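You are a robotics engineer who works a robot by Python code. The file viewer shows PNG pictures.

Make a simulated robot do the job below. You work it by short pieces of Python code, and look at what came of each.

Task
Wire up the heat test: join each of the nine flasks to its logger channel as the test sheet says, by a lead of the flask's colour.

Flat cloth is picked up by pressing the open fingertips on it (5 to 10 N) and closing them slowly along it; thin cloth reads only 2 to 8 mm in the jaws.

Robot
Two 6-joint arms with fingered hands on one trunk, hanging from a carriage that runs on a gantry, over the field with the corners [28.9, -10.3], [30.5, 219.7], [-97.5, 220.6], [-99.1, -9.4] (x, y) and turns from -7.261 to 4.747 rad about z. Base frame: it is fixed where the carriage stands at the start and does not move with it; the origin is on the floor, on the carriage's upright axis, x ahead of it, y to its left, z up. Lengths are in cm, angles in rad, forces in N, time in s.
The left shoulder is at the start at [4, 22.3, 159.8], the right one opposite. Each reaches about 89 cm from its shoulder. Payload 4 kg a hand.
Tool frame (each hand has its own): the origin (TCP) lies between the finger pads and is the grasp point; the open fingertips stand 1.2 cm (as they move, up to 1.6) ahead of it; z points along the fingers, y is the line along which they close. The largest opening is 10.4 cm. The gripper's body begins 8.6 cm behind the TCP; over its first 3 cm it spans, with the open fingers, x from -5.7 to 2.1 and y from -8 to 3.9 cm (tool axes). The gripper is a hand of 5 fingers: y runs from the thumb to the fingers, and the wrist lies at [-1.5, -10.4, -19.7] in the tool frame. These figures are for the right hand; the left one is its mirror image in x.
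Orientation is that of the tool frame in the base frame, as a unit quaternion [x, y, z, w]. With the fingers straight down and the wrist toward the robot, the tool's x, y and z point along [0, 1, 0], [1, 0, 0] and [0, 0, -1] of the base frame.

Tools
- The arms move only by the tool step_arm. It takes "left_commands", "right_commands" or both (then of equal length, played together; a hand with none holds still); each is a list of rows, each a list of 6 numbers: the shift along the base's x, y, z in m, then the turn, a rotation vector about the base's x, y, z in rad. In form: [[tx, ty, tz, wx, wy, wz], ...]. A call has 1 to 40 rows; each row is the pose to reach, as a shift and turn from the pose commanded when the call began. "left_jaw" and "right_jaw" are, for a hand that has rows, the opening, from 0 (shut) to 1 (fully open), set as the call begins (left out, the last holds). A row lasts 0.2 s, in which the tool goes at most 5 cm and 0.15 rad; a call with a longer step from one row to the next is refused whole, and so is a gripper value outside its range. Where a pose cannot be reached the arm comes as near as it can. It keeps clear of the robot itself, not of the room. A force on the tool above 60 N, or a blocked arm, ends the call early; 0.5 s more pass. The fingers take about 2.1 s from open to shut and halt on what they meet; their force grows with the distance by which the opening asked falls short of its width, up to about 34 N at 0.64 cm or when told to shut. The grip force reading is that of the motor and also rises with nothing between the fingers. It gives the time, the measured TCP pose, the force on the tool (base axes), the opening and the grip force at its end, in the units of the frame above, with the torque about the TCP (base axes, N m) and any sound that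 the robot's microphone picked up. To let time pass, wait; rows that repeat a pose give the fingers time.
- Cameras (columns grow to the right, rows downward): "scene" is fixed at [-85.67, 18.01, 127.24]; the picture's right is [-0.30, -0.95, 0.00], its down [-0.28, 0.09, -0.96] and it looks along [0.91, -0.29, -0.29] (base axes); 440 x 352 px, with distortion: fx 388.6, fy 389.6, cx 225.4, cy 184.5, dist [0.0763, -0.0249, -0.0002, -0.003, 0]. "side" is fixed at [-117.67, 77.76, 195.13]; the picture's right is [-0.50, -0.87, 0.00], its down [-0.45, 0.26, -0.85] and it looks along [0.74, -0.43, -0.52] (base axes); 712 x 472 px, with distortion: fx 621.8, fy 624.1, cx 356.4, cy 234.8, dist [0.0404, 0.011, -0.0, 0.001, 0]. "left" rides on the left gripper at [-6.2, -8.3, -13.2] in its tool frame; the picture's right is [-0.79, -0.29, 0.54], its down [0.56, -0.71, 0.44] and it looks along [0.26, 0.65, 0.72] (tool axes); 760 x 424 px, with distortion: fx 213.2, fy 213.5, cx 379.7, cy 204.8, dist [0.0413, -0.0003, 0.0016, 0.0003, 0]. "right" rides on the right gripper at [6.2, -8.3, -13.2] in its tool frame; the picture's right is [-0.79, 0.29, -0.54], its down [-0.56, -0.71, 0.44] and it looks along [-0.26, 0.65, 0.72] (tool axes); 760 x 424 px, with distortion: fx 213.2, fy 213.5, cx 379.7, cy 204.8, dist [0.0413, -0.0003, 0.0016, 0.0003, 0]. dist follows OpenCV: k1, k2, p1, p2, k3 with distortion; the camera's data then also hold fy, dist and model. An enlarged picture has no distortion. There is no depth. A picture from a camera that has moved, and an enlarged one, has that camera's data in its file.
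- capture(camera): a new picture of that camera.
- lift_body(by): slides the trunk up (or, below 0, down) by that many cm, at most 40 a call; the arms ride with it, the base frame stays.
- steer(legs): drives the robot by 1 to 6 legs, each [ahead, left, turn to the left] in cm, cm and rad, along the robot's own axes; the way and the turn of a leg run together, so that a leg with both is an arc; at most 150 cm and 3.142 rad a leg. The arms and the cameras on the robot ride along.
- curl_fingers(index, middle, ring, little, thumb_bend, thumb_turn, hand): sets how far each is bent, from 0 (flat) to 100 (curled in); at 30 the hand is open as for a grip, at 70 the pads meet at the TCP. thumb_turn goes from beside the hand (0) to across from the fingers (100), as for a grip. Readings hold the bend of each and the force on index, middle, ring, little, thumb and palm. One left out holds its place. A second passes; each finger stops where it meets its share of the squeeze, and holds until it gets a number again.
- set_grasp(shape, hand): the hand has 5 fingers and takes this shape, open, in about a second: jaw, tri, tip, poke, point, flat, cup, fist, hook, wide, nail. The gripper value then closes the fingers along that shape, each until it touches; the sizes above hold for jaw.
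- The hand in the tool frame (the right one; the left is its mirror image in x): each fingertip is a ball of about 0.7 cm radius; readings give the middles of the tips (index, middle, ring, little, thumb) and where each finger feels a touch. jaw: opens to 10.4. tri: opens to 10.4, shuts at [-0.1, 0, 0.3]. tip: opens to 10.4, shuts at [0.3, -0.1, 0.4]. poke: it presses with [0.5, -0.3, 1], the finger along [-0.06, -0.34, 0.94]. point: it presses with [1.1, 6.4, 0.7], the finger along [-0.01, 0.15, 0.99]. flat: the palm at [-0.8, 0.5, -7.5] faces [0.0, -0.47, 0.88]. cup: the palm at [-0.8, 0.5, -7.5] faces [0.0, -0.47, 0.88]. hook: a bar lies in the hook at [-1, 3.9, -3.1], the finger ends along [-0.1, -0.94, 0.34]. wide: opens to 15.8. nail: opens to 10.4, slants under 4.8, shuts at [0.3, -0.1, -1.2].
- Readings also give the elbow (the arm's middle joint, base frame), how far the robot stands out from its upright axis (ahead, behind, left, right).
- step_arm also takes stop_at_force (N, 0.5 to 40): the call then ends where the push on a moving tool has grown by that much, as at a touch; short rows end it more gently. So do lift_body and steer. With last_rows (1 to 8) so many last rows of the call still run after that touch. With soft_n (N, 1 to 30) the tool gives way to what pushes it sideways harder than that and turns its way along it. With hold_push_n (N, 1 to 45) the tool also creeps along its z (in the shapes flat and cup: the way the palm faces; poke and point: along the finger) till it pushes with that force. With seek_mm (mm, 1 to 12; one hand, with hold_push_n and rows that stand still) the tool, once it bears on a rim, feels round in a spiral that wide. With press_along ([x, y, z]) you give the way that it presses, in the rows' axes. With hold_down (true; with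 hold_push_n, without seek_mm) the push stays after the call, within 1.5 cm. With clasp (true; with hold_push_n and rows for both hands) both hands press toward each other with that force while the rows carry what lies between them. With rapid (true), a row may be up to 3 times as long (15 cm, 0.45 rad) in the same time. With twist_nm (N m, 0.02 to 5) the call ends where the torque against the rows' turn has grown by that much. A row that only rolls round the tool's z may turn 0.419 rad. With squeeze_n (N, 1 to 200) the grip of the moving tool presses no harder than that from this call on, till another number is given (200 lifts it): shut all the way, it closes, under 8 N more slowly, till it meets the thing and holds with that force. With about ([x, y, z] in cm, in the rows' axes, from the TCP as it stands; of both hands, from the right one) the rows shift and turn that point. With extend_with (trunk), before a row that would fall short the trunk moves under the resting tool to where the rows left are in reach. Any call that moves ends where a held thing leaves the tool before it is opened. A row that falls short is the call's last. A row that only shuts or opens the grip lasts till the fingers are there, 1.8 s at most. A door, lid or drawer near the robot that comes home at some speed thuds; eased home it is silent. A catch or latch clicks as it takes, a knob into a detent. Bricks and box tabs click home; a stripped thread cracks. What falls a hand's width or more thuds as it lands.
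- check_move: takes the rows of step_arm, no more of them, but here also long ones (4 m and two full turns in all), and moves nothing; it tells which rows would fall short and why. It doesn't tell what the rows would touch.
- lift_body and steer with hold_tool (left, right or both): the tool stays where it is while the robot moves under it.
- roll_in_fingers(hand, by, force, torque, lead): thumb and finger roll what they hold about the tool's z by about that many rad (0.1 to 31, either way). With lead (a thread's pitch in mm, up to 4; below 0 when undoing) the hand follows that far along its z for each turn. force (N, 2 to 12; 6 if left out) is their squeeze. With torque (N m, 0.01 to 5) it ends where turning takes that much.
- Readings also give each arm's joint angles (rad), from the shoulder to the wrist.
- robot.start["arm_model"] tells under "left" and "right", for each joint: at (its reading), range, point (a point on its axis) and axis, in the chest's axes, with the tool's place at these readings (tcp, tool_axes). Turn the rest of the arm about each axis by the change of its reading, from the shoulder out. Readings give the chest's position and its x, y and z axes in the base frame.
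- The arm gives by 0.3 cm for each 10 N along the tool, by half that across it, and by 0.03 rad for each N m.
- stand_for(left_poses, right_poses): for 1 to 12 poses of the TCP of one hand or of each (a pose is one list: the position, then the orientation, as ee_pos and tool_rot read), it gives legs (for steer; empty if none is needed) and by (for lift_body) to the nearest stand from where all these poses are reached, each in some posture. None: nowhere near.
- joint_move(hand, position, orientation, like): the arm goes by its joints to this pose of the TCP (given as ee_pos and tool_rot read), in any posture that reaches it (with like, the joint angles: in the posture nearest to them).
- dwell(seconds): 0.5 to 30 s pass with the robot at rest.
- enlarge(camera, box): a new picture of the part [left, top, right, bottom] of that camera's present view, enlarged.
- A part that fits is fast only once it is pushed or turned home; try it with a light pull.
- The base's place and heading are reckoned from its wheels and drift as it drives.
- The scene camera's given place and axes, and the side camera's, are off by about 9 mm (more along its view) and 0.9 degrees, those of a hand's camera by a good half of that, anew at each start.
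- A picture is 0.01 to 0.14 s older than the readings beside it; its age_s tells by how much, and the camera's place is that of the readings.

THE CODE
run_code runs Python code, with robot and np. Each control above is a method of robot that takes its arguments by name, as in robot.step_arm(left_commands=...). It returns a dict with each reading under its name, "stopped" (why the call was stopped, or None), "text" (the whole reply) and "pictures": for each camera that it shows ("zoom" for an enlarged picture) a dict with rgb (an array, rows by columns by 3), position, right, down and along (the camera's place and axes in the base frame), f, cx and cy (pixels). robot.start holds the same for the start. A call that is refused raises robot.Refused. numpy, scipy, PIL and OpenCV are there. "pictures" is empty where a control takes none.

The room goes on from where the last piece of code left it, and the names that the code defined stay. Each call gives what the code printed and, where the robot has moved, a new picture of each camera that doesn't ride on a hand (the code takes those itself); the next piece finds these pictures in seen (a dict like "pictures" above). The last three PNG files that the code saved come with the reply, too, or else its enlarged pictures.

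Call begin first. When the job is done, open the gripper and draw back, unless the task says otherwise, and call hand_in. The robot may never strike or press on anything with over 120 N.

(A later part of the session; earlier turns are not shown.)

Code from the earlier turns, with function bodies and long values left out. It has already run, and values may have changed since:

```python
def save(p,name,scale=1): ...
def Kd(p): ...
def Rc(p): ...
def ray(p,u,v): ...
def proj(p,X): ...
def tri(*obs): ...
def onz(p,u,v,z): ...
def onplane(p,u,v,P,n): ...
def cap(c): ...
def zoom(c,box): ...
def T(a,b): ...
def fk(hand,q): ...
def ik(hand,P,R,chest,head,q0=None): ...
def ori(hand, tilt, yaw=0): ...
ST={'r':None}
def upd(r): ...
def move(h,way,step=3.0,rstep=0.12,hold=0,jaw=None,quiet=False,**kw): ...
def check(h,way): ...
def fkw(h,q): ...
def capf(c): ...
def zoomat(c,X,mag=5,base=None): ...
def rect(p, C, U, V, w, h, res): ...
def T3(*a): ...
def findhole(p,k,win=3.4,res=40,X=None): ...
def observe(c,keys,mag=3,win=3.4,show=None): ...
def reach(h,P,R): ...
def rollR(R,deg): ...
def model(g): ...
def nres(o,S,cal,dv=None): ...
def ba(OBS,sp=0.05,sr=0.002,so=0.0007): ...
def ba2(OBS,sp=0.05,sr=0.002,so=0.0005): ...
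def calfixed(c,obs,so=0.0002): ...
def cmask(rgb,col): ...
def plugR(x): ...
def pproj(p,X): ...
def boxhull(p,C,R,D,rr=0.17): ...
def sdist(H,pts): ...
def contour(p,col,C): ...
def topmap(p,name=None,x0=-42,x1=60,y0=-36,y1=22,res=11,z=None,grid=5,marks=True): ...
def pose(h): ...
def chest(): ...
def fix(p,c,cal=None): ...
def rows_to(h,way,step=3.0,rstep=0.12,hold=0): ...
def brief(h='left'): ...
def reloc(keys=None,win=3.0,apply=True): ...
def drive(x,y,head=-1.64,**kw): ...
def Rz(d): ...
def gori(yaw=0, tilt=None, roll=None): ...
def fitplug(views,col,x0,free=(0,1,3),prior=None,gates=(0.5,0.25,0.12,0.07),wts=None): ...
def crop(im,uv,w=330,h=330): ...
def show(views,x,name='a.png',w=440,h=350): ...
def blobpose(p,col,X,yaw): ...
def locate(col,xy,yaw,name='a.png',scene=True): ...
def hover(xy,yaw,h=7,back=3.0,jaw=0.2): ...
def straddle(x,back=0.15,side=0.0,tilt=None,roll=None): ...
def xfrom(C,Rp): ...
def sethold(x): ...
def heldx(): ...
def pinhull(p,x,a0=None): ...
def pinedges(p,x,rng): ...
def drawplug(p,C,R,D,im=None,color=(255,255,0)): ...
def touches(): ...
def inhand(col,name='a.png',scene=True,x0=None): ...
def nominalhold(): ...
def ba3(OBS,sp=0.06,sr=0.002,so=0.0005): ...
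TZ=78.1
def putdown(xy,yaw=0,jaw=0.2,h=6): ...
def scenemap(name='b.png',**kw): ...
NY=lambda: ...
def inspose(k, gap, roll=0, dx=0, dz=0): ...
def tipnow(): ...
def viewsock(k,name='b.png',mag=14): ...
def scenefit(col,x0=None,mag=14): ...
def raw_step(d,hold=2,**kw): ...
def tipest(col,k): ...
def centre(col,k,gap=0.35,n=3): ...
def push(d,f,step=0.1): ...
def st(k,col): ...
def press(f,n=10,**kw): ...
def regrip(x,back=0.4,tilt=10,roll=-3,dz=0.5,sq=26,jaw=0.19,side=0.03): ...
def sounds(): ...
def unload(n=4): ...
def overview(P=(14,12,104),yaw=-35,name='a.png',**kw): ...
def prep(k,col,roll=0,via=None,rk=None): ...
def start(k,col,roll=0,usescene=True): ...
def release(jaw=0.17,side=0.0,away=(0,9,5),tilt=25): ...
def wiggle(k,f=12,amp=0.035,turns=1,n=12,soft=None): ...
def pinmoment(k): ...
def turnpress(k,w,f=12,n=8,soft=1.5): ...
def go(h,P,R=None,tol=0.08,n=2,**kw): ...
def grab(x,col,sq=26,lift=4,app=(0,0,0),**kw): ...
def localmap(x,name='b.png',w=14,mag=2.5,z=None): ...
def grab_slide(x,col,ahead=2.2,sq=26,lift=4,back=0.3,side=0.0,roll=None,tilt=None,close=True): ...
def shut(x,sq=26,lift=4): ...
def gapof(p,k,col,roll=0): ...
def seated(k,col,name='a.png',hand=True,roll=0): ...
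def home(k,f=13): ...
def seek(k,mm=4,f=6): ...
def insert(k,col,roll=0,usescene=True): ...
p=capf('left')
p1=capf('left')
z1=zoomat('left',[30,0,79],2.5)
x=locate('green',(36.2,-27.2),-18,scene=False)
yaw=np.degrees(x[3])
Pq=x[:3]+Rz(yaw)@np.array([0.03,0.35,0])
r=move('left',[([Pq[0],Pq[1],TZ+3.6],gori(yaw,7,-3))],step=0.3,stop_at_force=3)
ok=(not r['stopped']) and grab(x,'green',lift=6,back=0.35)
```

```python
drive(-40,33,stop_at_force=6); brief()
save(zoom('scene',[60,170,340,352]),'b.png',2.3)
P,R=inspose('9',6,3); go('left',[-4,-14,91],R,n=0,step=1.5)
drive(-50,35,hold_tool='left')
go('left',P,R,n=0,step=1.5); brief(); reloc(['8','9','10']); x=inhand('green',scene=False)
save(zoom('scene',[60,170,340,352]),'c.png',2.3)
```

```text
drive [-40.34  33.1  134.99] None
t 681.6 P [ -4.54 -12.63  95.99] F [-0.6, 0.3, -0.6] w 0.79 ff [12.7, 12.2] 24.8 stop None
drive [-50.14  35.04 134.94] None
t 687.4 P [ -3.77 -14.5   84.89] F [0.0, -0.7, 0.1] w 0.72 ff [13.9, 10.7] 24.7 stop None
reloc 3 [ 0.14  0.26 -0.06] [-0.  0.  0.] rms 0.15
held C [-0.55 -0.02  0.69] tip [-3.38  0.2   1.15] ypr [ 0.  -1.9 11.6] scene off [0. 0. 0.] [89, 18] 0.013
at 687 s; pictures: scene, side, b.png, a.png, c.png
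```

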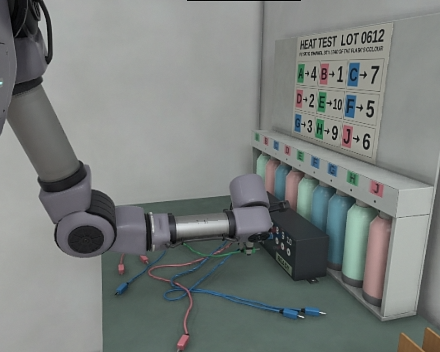

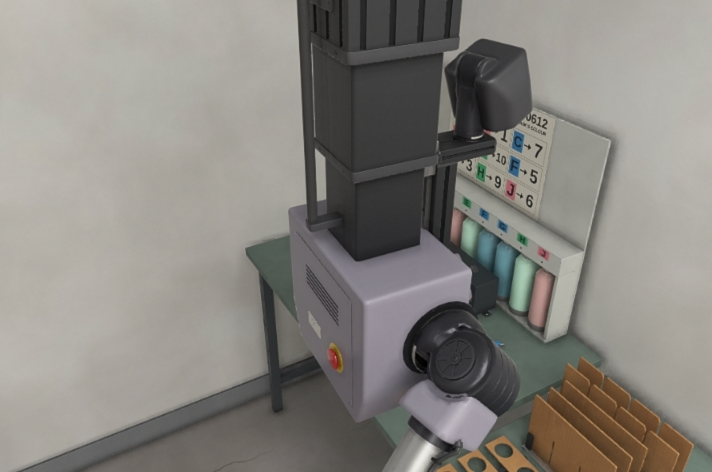

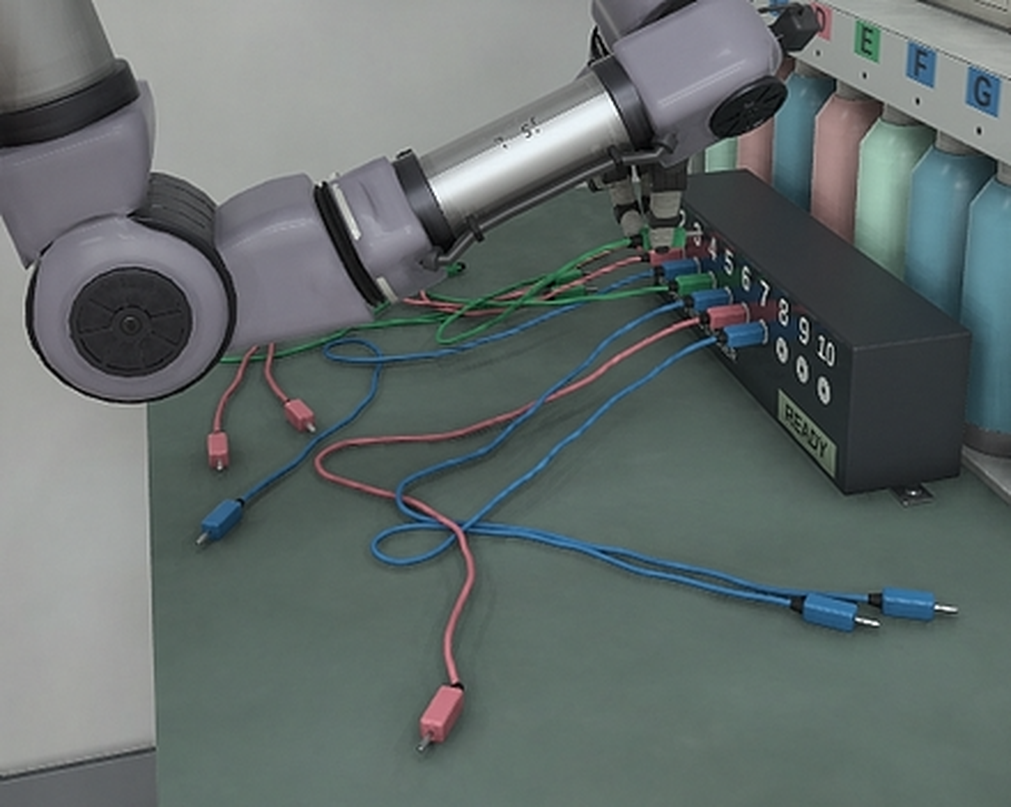

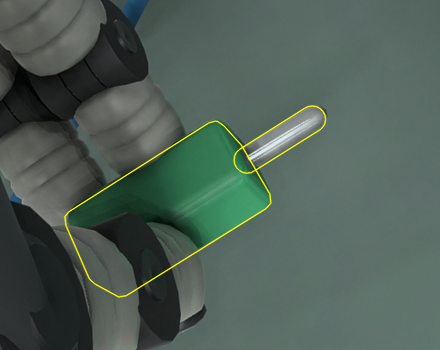

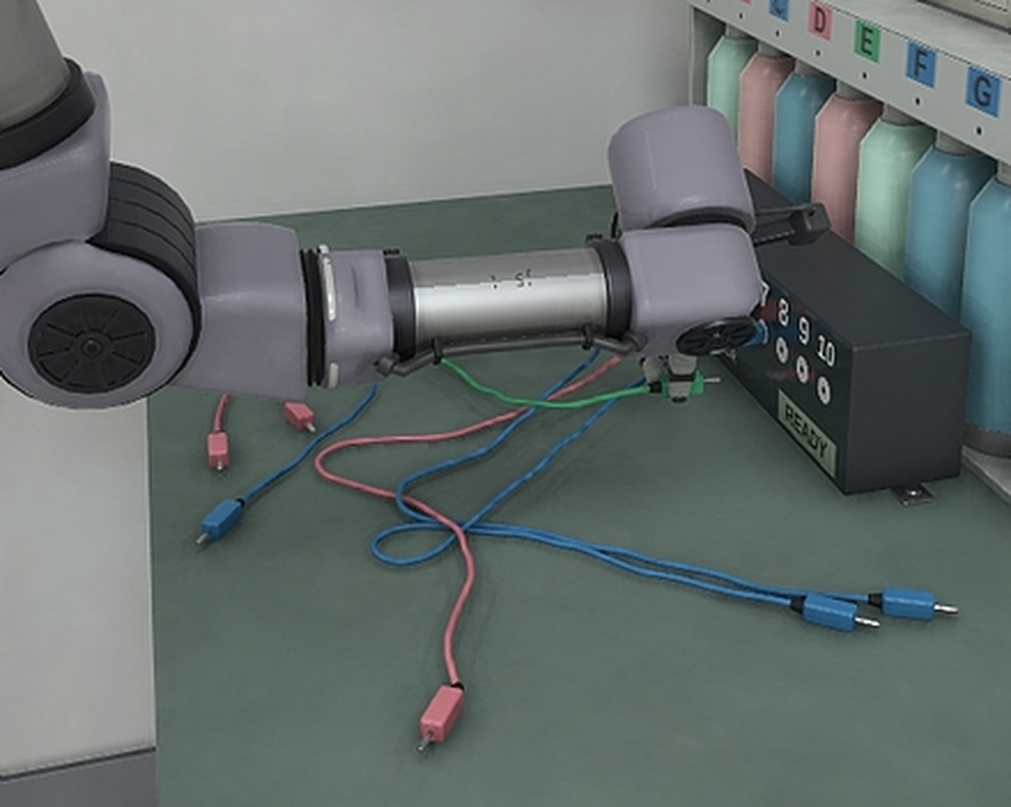

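```python
x=heldx(); x[5]=np.radians(3); x=inhand('green',x0=x,name='a.png')
BIAS=np.array([0.03,0,0.05])
rl=np.degrees(heldx()[5])
sn=insert('9','green',roll=rl,usescene=True)
if sn:
    release(jaw=0.17); x=seated('9','green',roll=3,name='b.png')
    go('left',[4,-8,96],gori(-10,15),n=0); scenemap('c.png',y1=30)
```

```text
held C [-0.55 -0.04  0.7 ] tip [-3.39  0.17  1.12] ypr [-0.2 -1.3  7.3] scene off [ 0.09 -0.06 -0.01] [87, 135, 17, 16] 0.012
 tip-socket [0.07 0.66 0.3 ] scene-read [-0.03  0.08]
 tip-socket [0.01 0.55 0.02] scene-read [-0.    0.12]
started: tip [ 0.03 -0.53 -0.12] [ 0.14 -0.42 -0.02] F [0.6, 2.9, 0.3] stop
 turn [ 0.3 -0.   1.4] tip [ 0.12 -1.1  -0.12] [0.3, 10.7, 2.4] M [0.02 0.04 0.04] [ 1.1 -0.4  7.4] [13.3, 11.4] [] None
 turn [ 0.4 -0.   0.7] tip [ 0.06 -0.99 -0.21] [0.3, 12.6, 1.8] M [-0.02 -0.01  0.  ] [ 1.7 -1.   7.3] [14.1, 11.1] [] None
 turn [-0.5  0.   0. ] tip [ 0.13 -1.25 -0.11] [-0.4, 11.4, 3.4] M [ 0.08 -0.03  0.02] [ 2.  -0.5  7.1] [13.8, 11.1] [] None
 turn [ 1.5 -0.   0.4] tip [ 0.07 -1.58 -0.18] [0.4, 13.2, 1.6] M [-0.02 -0.02 -0.01] [ 2.2 -2.2  7.5] [12.4, 13.4] ['heard: snap'] None
 turn [0. 0. 0.] tip [ 0.1  -1.7  -0.15] [-0.1, 15.9, 3.4] M [0.02 0.01 0.04] [ 2.4 -2.2  7.5] [12.1, 12.9] [] None
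snap True
  unload [-0.11 15.9   3.4 ] -> [1.13, 4.61, -0.07]
  unload [ 1.13  4.61 -0.07] -> [0.21, 2.61, -0.35]
  unload [ 0.21  2.61 -0.35] -> [0.02, -0.66, -0.85]
 light pull [-0.2, -3.1, -0.8] True []
  unload [-0.2 -3.1 -0.8] -> [-0.34, -1.02, -0.54]
t 710.3 P [ -3.95 -21.9   84.98] F [0.5, 0.4, 0.7] w 1.75 ff [0.0, 0.0] 0.0 stop None
9 gap -0.08 roll -4.1 167
at 715 s; pictures: scene, side, a.png, b.png, c.png
```

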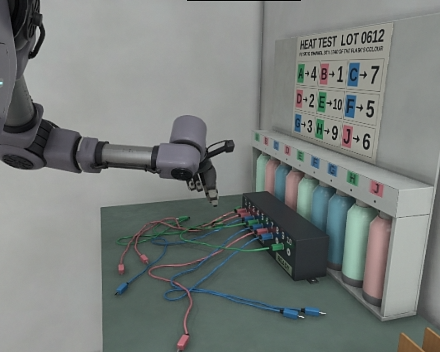

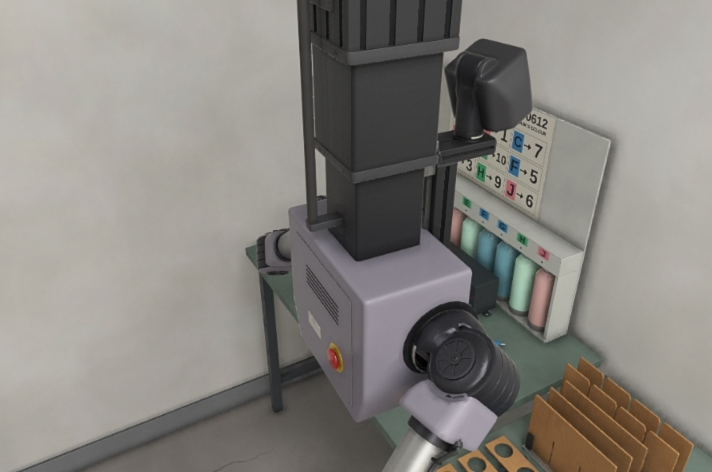

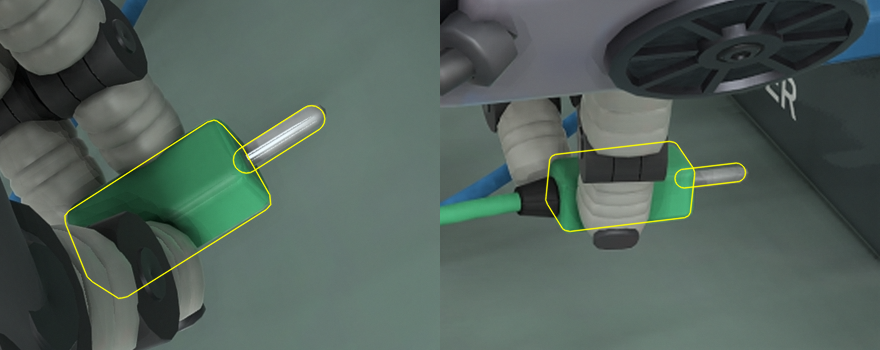

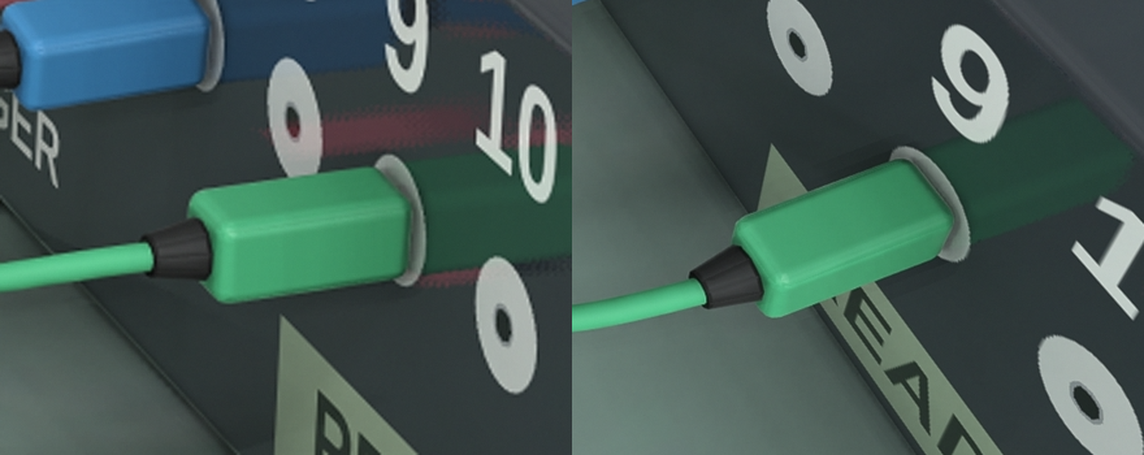

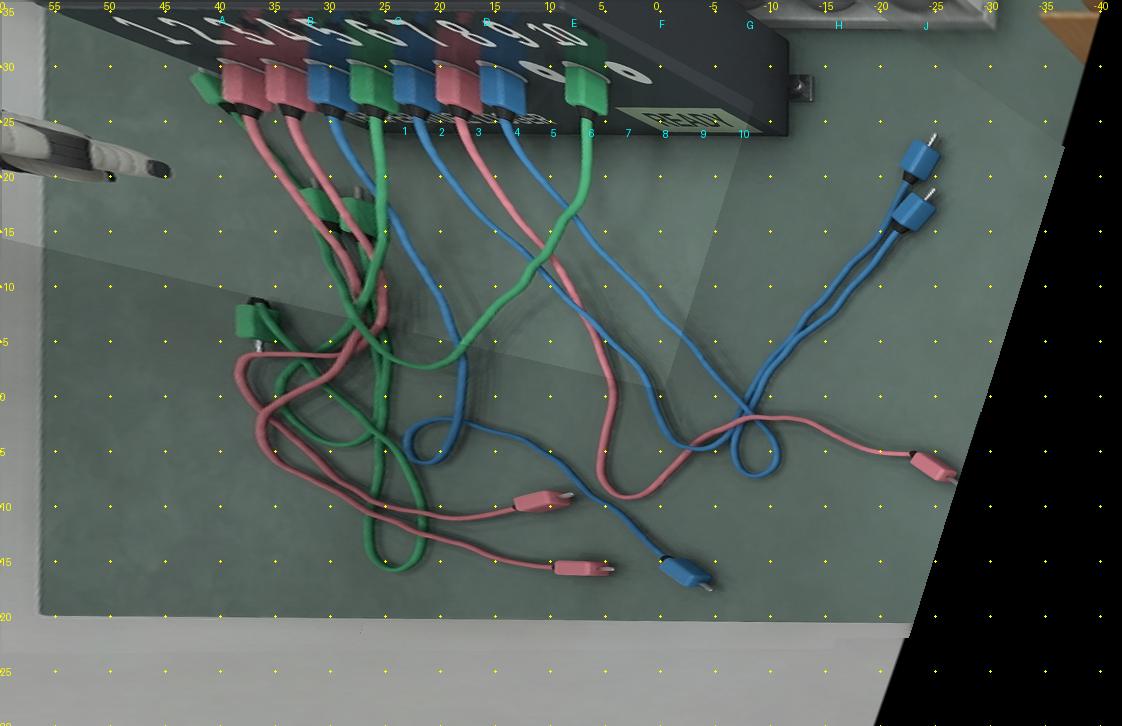

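```python
drive(-24,36); drive(-16,36,hold_tool='left')
go('left',[32,-8,101],gori(-15,35),n=0); reloc(['A','B','C','D','E'])
go('left',[36,-6,94],gori(0,5),n=0); print(ST['r']['left_joint angles'])
p1=capf('left'); z1=zoomat('left',[34,-16,79],2)
topmap([p1,z1],'b.png',x0=16,x1=52,y0=-35,y1=8,res=24,z=TZ+0.4,marks=False)
save(p1,'a.png',1.4)
```

```text
drive [-23.19  35.77 134.86] None
drive [-16.01  35.93 134.92] None
reloc 3 [-0.08 -0.31 -0.02] [0. 0. 0.] rms 0.08
[-0.086, 0.604, 0.0, 1.862, -0.105, -1.775, 1.7]
at 722 s; pictures: scene, side, b.png, a.png
```

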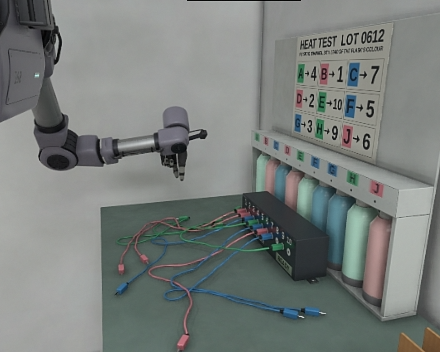

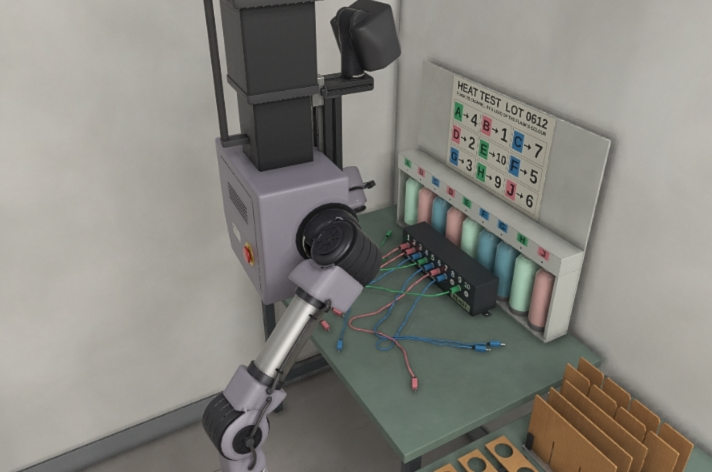

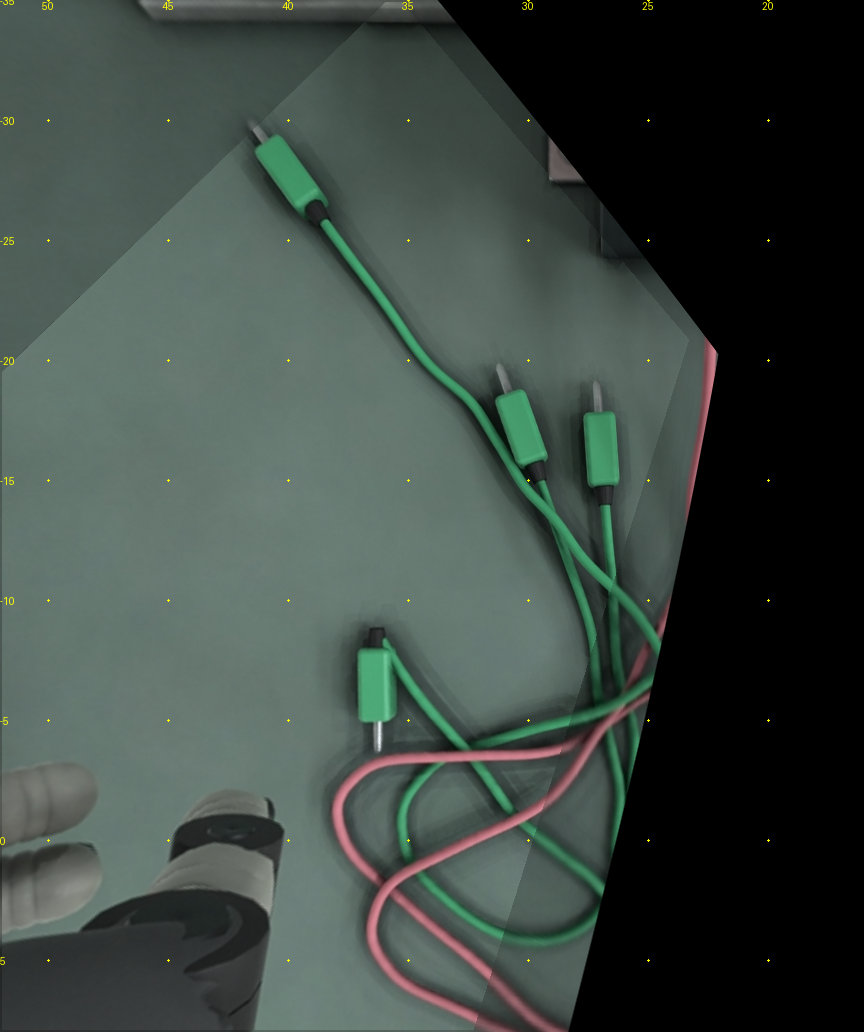

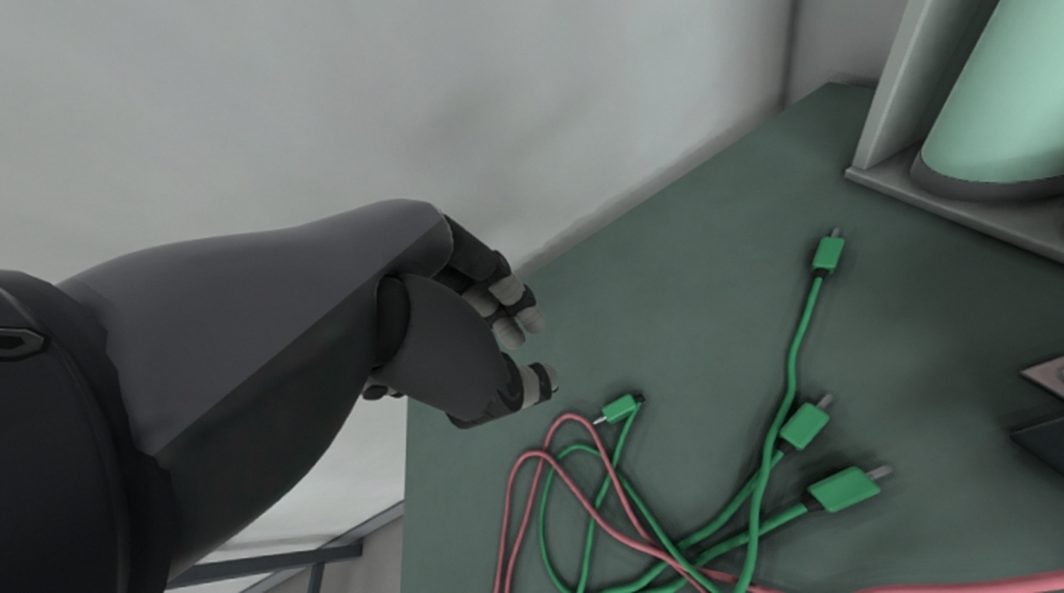

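```python
go('left',[39,-18,90],gori(5,13),n=0,jaw=0.28); go('left',[39,-23,86],gori(5,13),n=0)
x=locate('green',(39.8,-27.8),37,scene=False)
R=gori(5,13,-3); Pq=x[:3]+[0.1,0.1,0]
r=move('left',[([Pq[0],Pq[1],TZ+6],R)],step=0.4,stop_at_force=3)
if not r['stopped']:
    r=move('left',[([Pq[0],Pq[1],TZ+0.8],R)],step=0.2,stop_at_force=2); print(r.get('left_touch'))
save(zoomat('left',x[:3],3),'b.png'); save(zoom('scene',[170,110,290,230]),'c.png',2)
```

```text
plug [ 39.72 -27.33  78.73] 38.8 [181] 0.016
t 727.8 P [ 39.71 -27.21  84.27] F [0.1, 0.3, 0.2] w 2.78 ff [0.0, 0.0] 0.1 stop None
t 729.3 P [ 39.73 -26.95  83.39] F [-0.4, -0.9, -0.7] w 2.78 ff [0.1, 0.0] 0.1 stop None
None
at 729 s; pictures: scene, side, a.png, b.png, c.png
```

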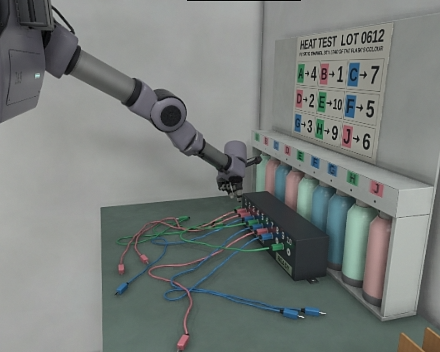

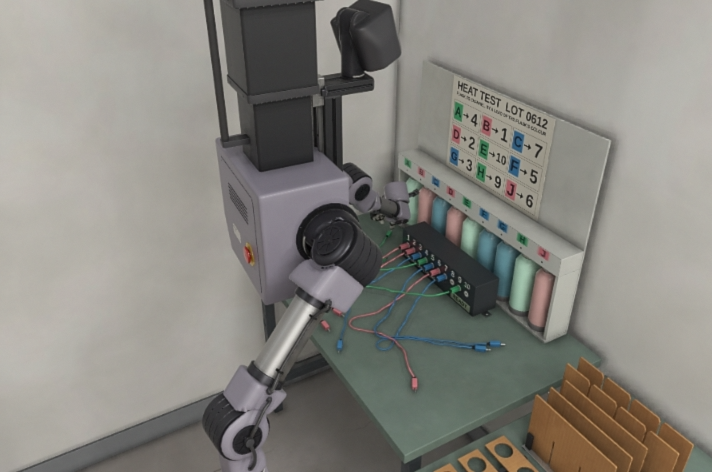

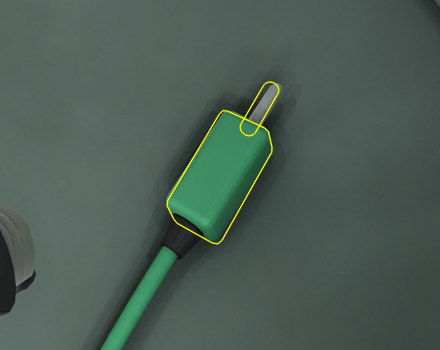

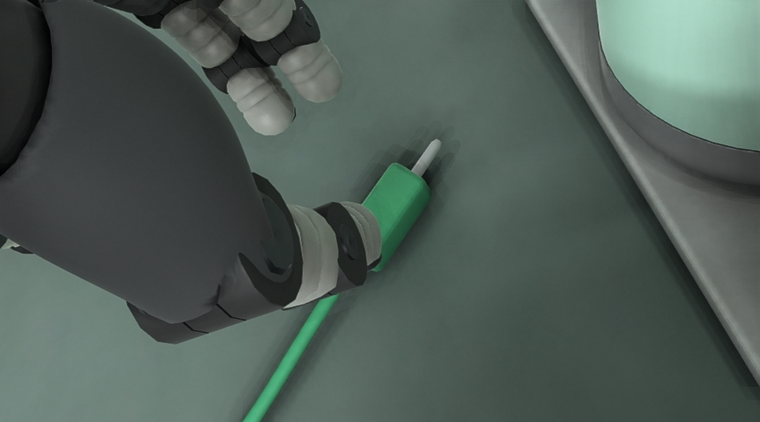

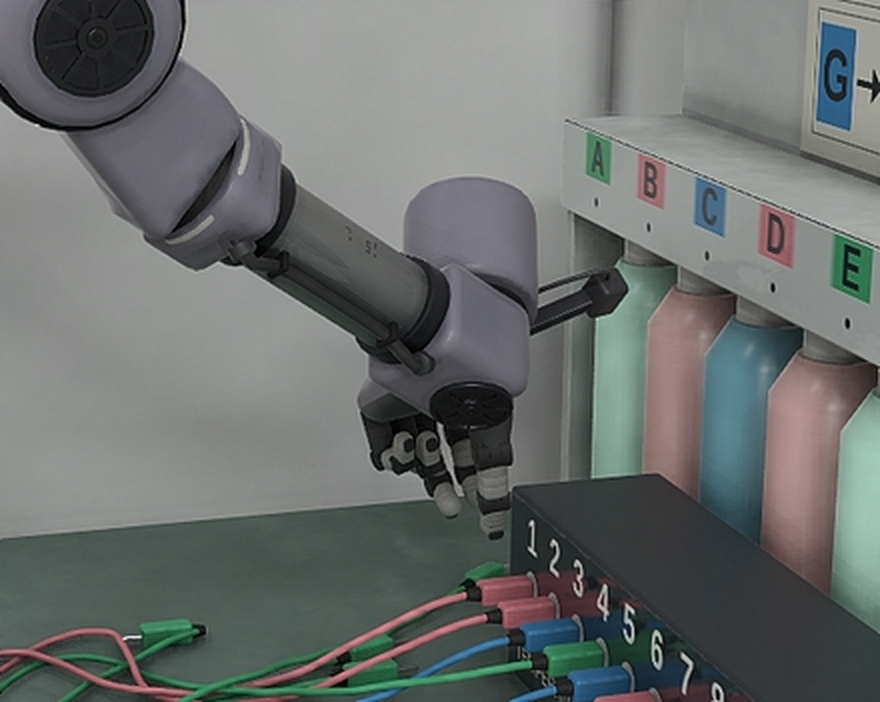

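```python
go('left',[39,-23,86],gori(5,13),n=0,step=1)
drive(-12,28,hold_tool='left'); brief(); print(reach('left',[39.8,-27.2,79.3],R))
x=locate('green',(39.7,-27.4),38,scene=False)
Pq=x[:3]+[0.1,0.1,0]
r=move('left',[([Pq[0],Pq[1],TZ+5],R)],step=0.4,stop_at_force=3)
if not r['stopped']:
    r=move('left',[([Pq[0],Pq[1],TZ+0.8],R)],step=0.2,stop_at_force=2); print(r.get('left_touch'))
save(zoomat('left',x[:3],3),'b.png')
if pose('left')[0][2]<TZ+1.7:
    raw_step([0,0,0.08],hold=7,left_jaw=0,squeeze_n=18); brief(); print(ST['r'].get('left_touch')); save(zoomat('left',x[:3],3),'c.png')
```

```text
drive [-12.15  27.93 134.73] None
t 732.9 P [ 38.69 -23.38  86.03] F [0.1, 0.0, 0.6] w 2.78 ff [0.1, 0.0] 0.0 stop None
(array([ 0.38,  0.3 ,  0.  ,  0.87, -0.48, -1.14,  1.89]), np.float64(0.0), np.float64(0.7))
plug [ 39.67 -27.53  78.73] 38.9 [191] 0.017
t 736.0 P [ 39.83 -27.35  82.87] F [0.4, -0.1, 0.4] w 2.78 ff [0.0, 0.0] 0.1 stop None
t 740.6 P [ 39.73 -27.54  79.39] F [-0.8, 1.4, 0.3] w 2.81 ff [0.1, 0.1] 0.4 stop stopped in row 20 (left hand): the force on the tool changed by as much as was asked; the commanded pose now lies on the row's line, as far along as the tool got
[None, None, None, None, [0.55, -2.46, 1.18]]
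t 742.9 P [ 39.68 -27.48  79.53] F [-0.5, 0.7, -0.1] w 0.73 ff [8.7, 9.0] 17.6 stop None
[[-0.76, 0.8, 0.42], [0.95, 0.63, 0.43], None, None, [0.18, -0.55, 0.28]]
at 743 s; pictures: scene, side, a.png, b.png, c.png
```

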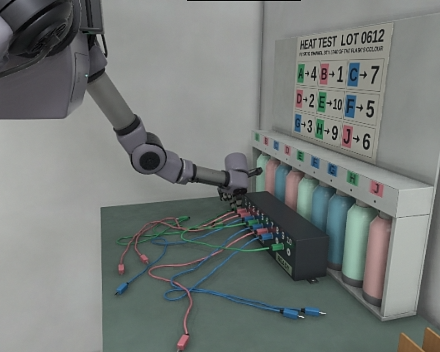

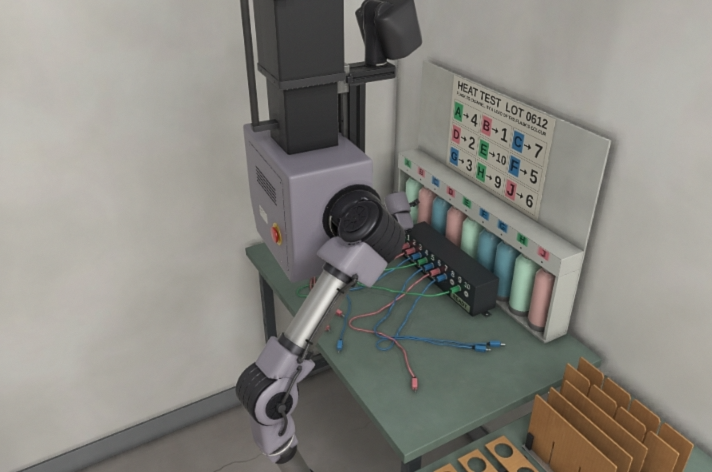

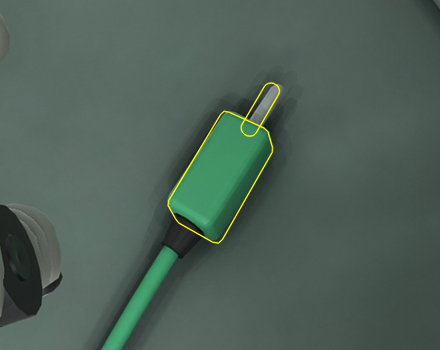

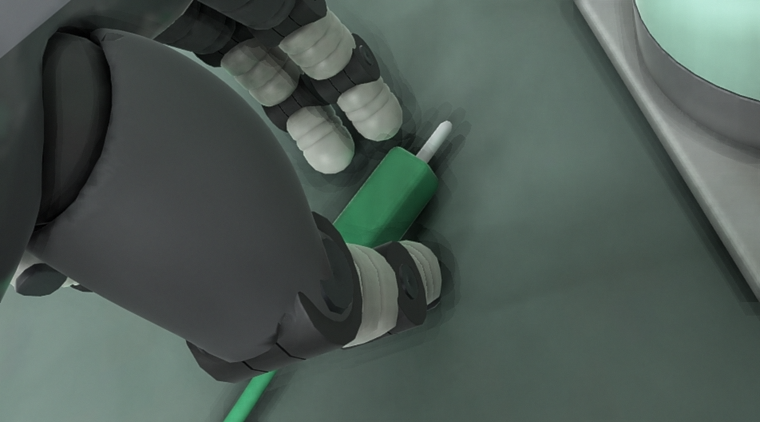

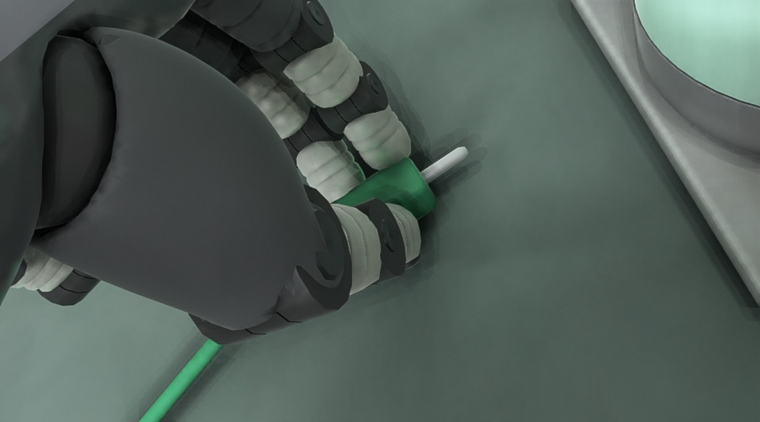

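```python
P,R=pose('left'); move('left',[(P+[0,0.5,4],R)],step=0.8)
go('left',[37,-17,90],gori(5,13),n=0,step=1.5); go('left',[30,-11,101],gori(0,13),n=0,step=1.5); print(ST['r']['left_joint angles'])
drive(-35,32,stop_at_force=6); brief(); save(zoom('scene',[60,100,340,352]),'b.png',2.3)
drive(-58,32,stop_at_force=6); brief(); save(zoom('scene',[60,100,340,352]),'c.png',2.3)
```

```text
t 744.5 P [ 39.73 -27.12  83.25] F [0.2, -0.3, 0.1] w 0.72 ff [8.2, 9.0] 17.2 stop None
[-0.063, 0.325, 0.0, 2.213, -0.429, -1.986, 1.557]
drive [-35.14  31.96 134.85] None
t 754.3 P [  6.77  -7.15 101.19] F [0.2, -0.4, 0.4] w 0.63 ff [8.6, 7.6] 16.2 stop None
drive [-57.26  32.14 134.9 ] None
t 759.8 P [-15.43  -7.28 101.13] F [-0.9, -0.8, 0.0] w 0.59 ff [8.5, 7.3] 15.7 stop None
at 760 s; pictures: scene, side, b.png, c.png
```

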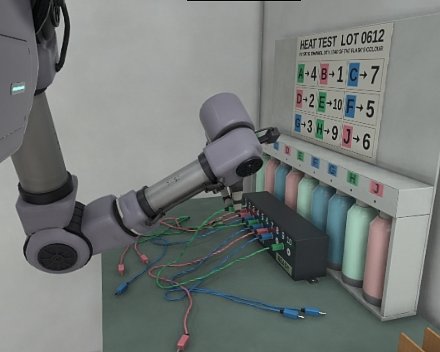

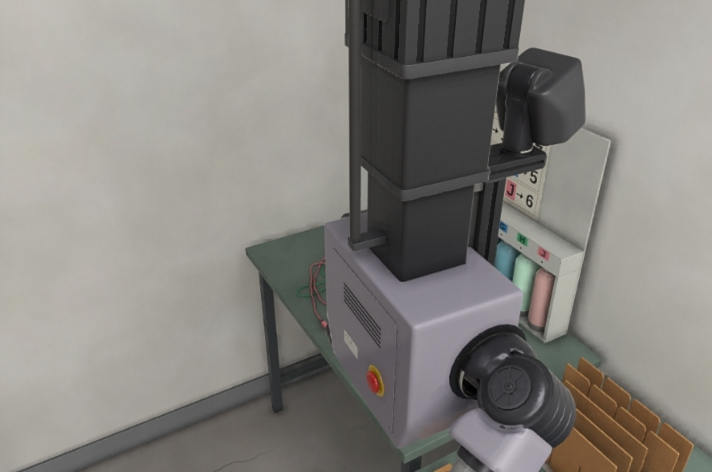

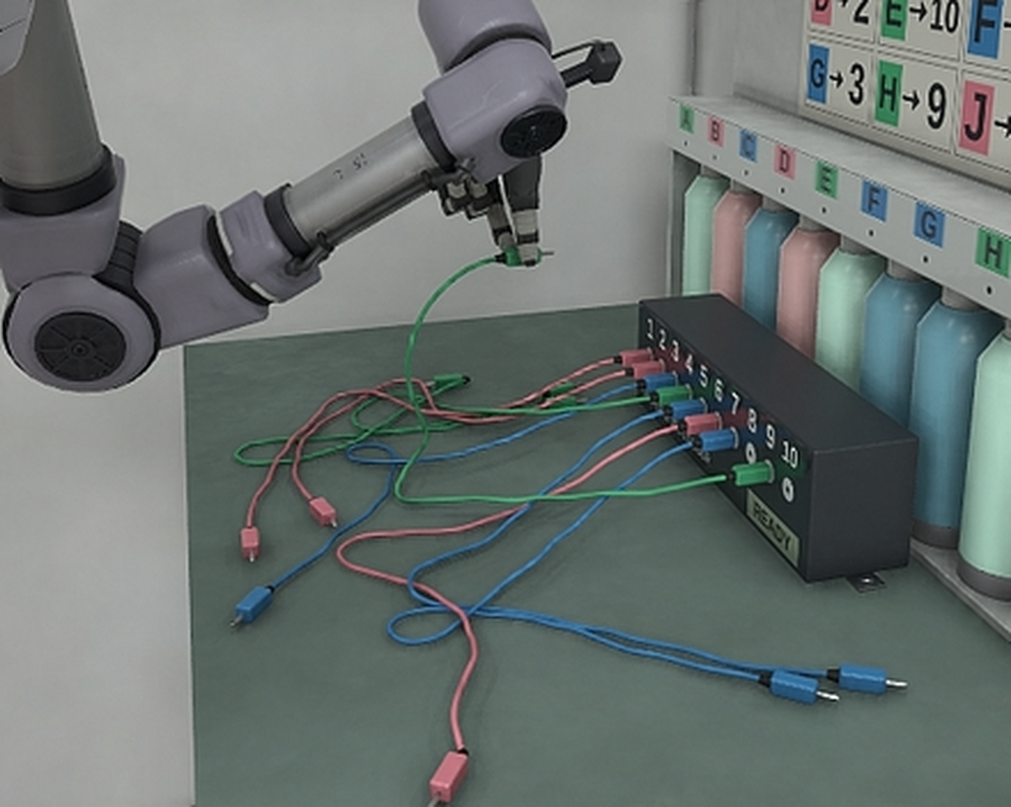

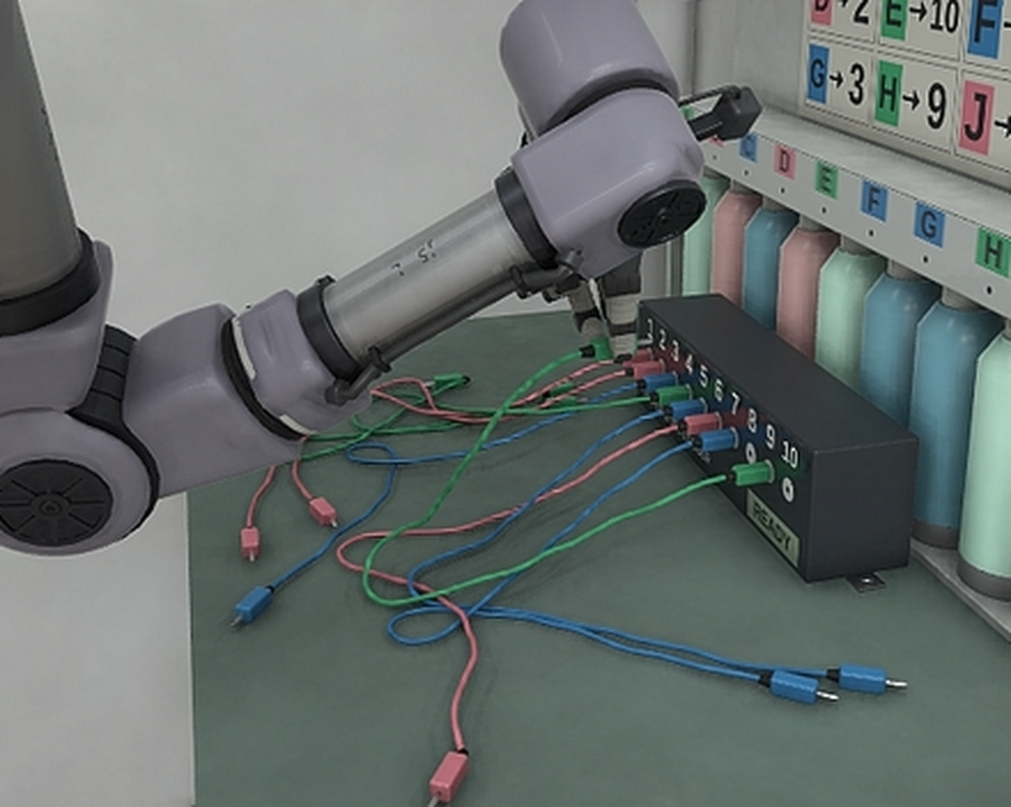

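```python
go('left',[-16,-17,90],gori(-12,13),n=0,step=1.5)
TILT=13; putdown((-16,-19),yaw=-12,jaw=0.19); TILT=7
go('left',[-10,-10,96],gori(-10,15),n=0); drive(-35,34); scenemap('c.png',y1=30)
drive(-16,34)
go('left',[32,-10,101],gori(-15,35),n=0); reloc(['A','B','C','D','E'])
go('left',[32,-12,91],gori(12,10),n=0)
hover((30.2,-17.2),18,h=8,jaw=0.17)
x=locate('green',(30.2,-17.2),18,scene=False); localmap(x)
```

```text
down at [-15.82 -19.29  79.53] [-1.1, -0.3, 0.8]
t 770.4 P [-15.85 -19.17  85.64] F [-0.2, 0.0, 0.8] w 2.15 ff [0.1, 0.0] 0.1 stop None
drive [-35.82  33.96 134.91] None
drive [-15.87  34.18 134.92] None
reloc 3 [-0.1   0.11  0.05] [ 0. -0.  0.] rms 0.12
q [0.251, 0.216, 0.0, 1.339, -0.49, -1.707, 1.881]
plug [ 30.   -17.06  78.73] 19.4 [242] 0.008
at 781 s; pictures: scene, side, c.png, a.png, b.png
```

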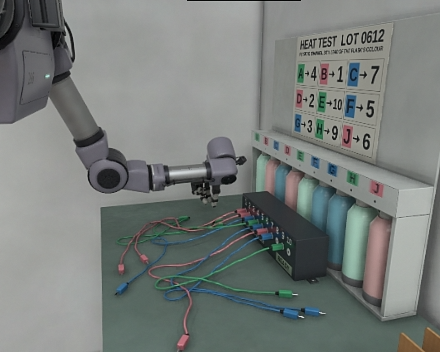

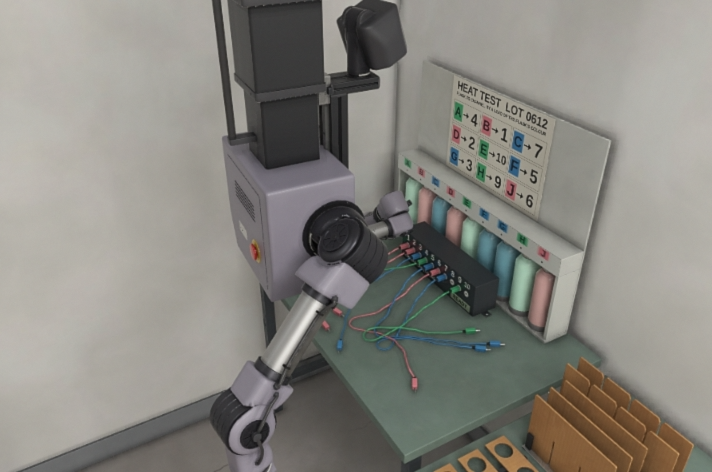

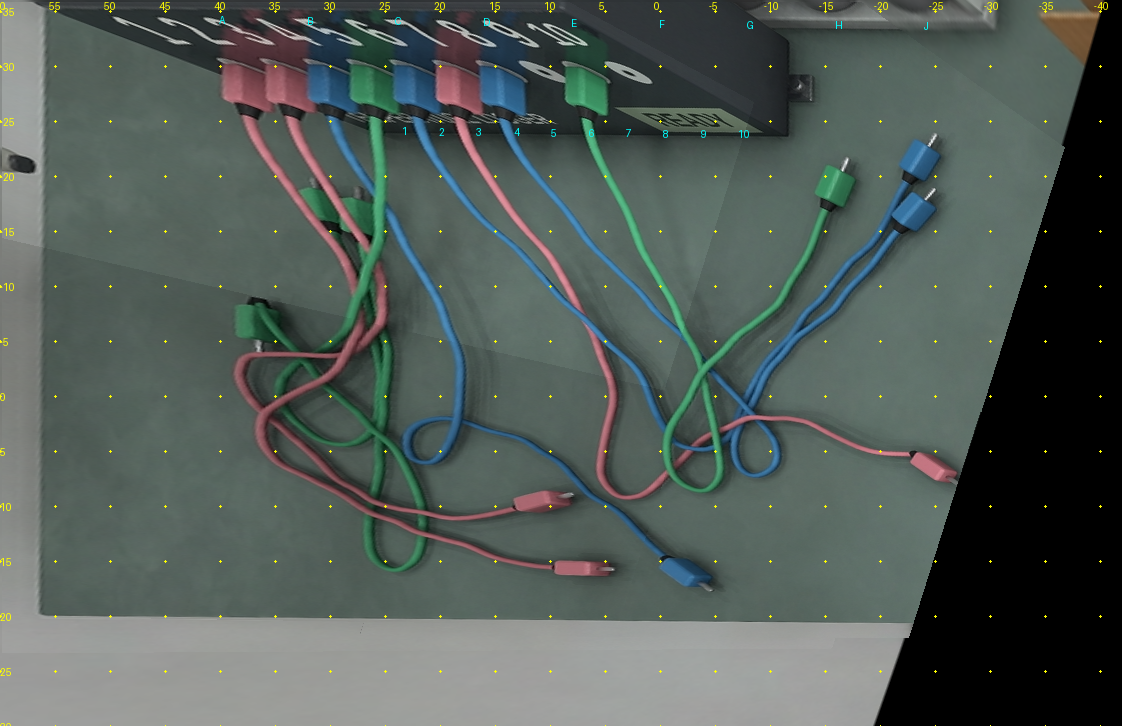

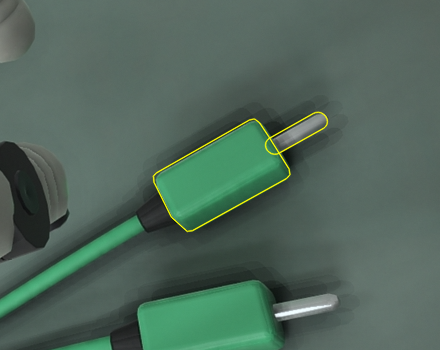

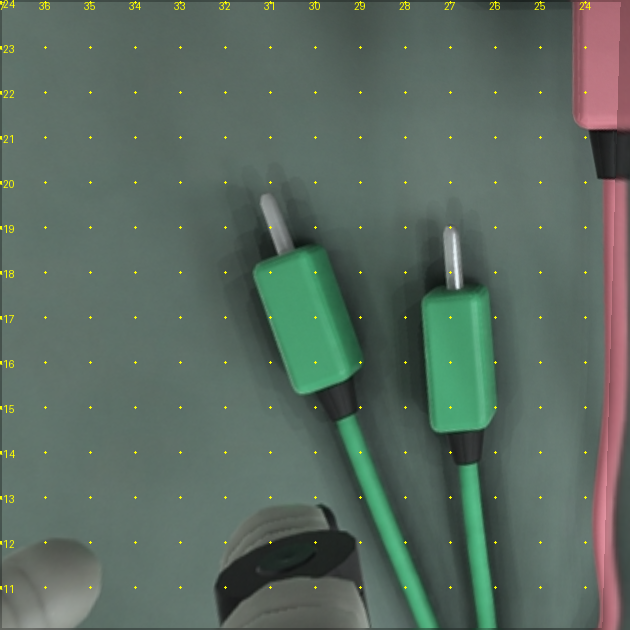

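```python
xG2b=x.copy()
go('left',[35,-6,88],gori(0),n=0)
hover((36.3,-6.6),0,h=7,back=3.5,jaw=0.17)
x=locate('green',(36.3,-6.6),180,scene=False); localmap(x)
```

```text
q [-0.265, 0.543, 0.0, 1.772, -0.18, -1.518, 1.838]
plug [35.83 -6.65 78.73] 181.3 [223] 0.009
at 784 s; pictures: scene, side, a.png, b.png
```

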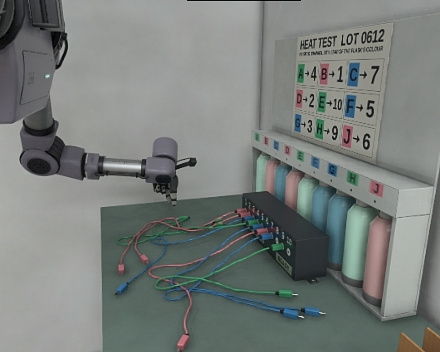

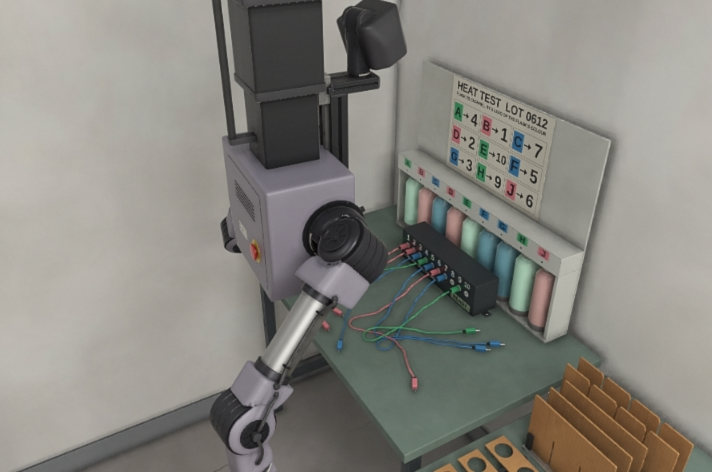

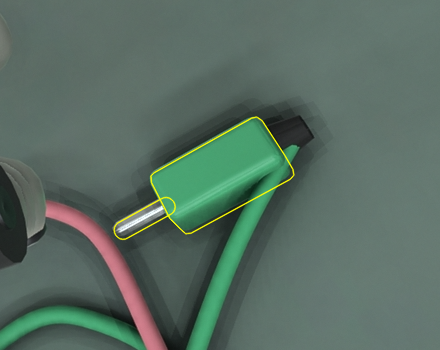

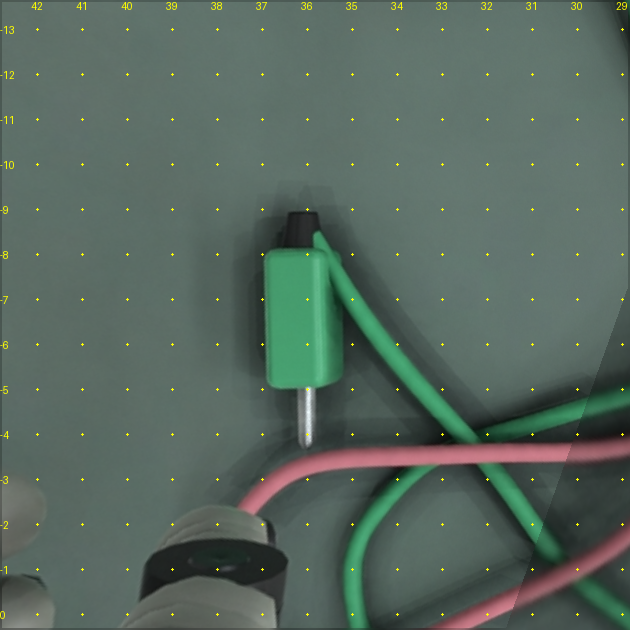

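```python
R=gori(-30,4,-3); Pq=x[:3]+[0.17,0.5,0]
go('left',[Pq[0],Pq[1],TZ+5],R,n=1,tol=0.15,jaw=0.28); go('left',[Pq[0],Pq[1],TZ+3.2],R,n=1,tol=0.15)
r=move('left',[([Pq[0],Pq[1],TZ+0.8],R)],step=0.2,stop_at_force=2); print(r.get('left_touch'))
save(zoomat('left',x[:3],3),'b.png')
if pose('left')[0][2]<TZ+1.6:
    raw_step([0,0,0.05],hold=7,left_jaw=0,squeeze_n=20); brief(); print(ST['r'].get('left_touch')); save(zoomat('left',x[:3],3),'c.png')
```

```text
t 790.1 P [36.32 -6.18 79.48] F [-0.2, 0.0, 2.1] w 2.87 ff [0.0, 0.1] 0.0 stop stopped in row 13 (left hand): the force on the tool changed by as much as was asked; the commanded pose now lies on the row's line, as far along as the tool got
None
t 792.5 P [36.33 -6.16 79.5 ] F [-0.3, 0.1, 0.7] w 0.78 ff [10.4, 9.2] 16.5 stop None
[[-0.65, 0.97, 0.28], [1.11, 0.4, 0.87], None, None, [0.02, -0.31, 0.29]]
at 793 s; pictures: scene, side, b.png, c.png
```

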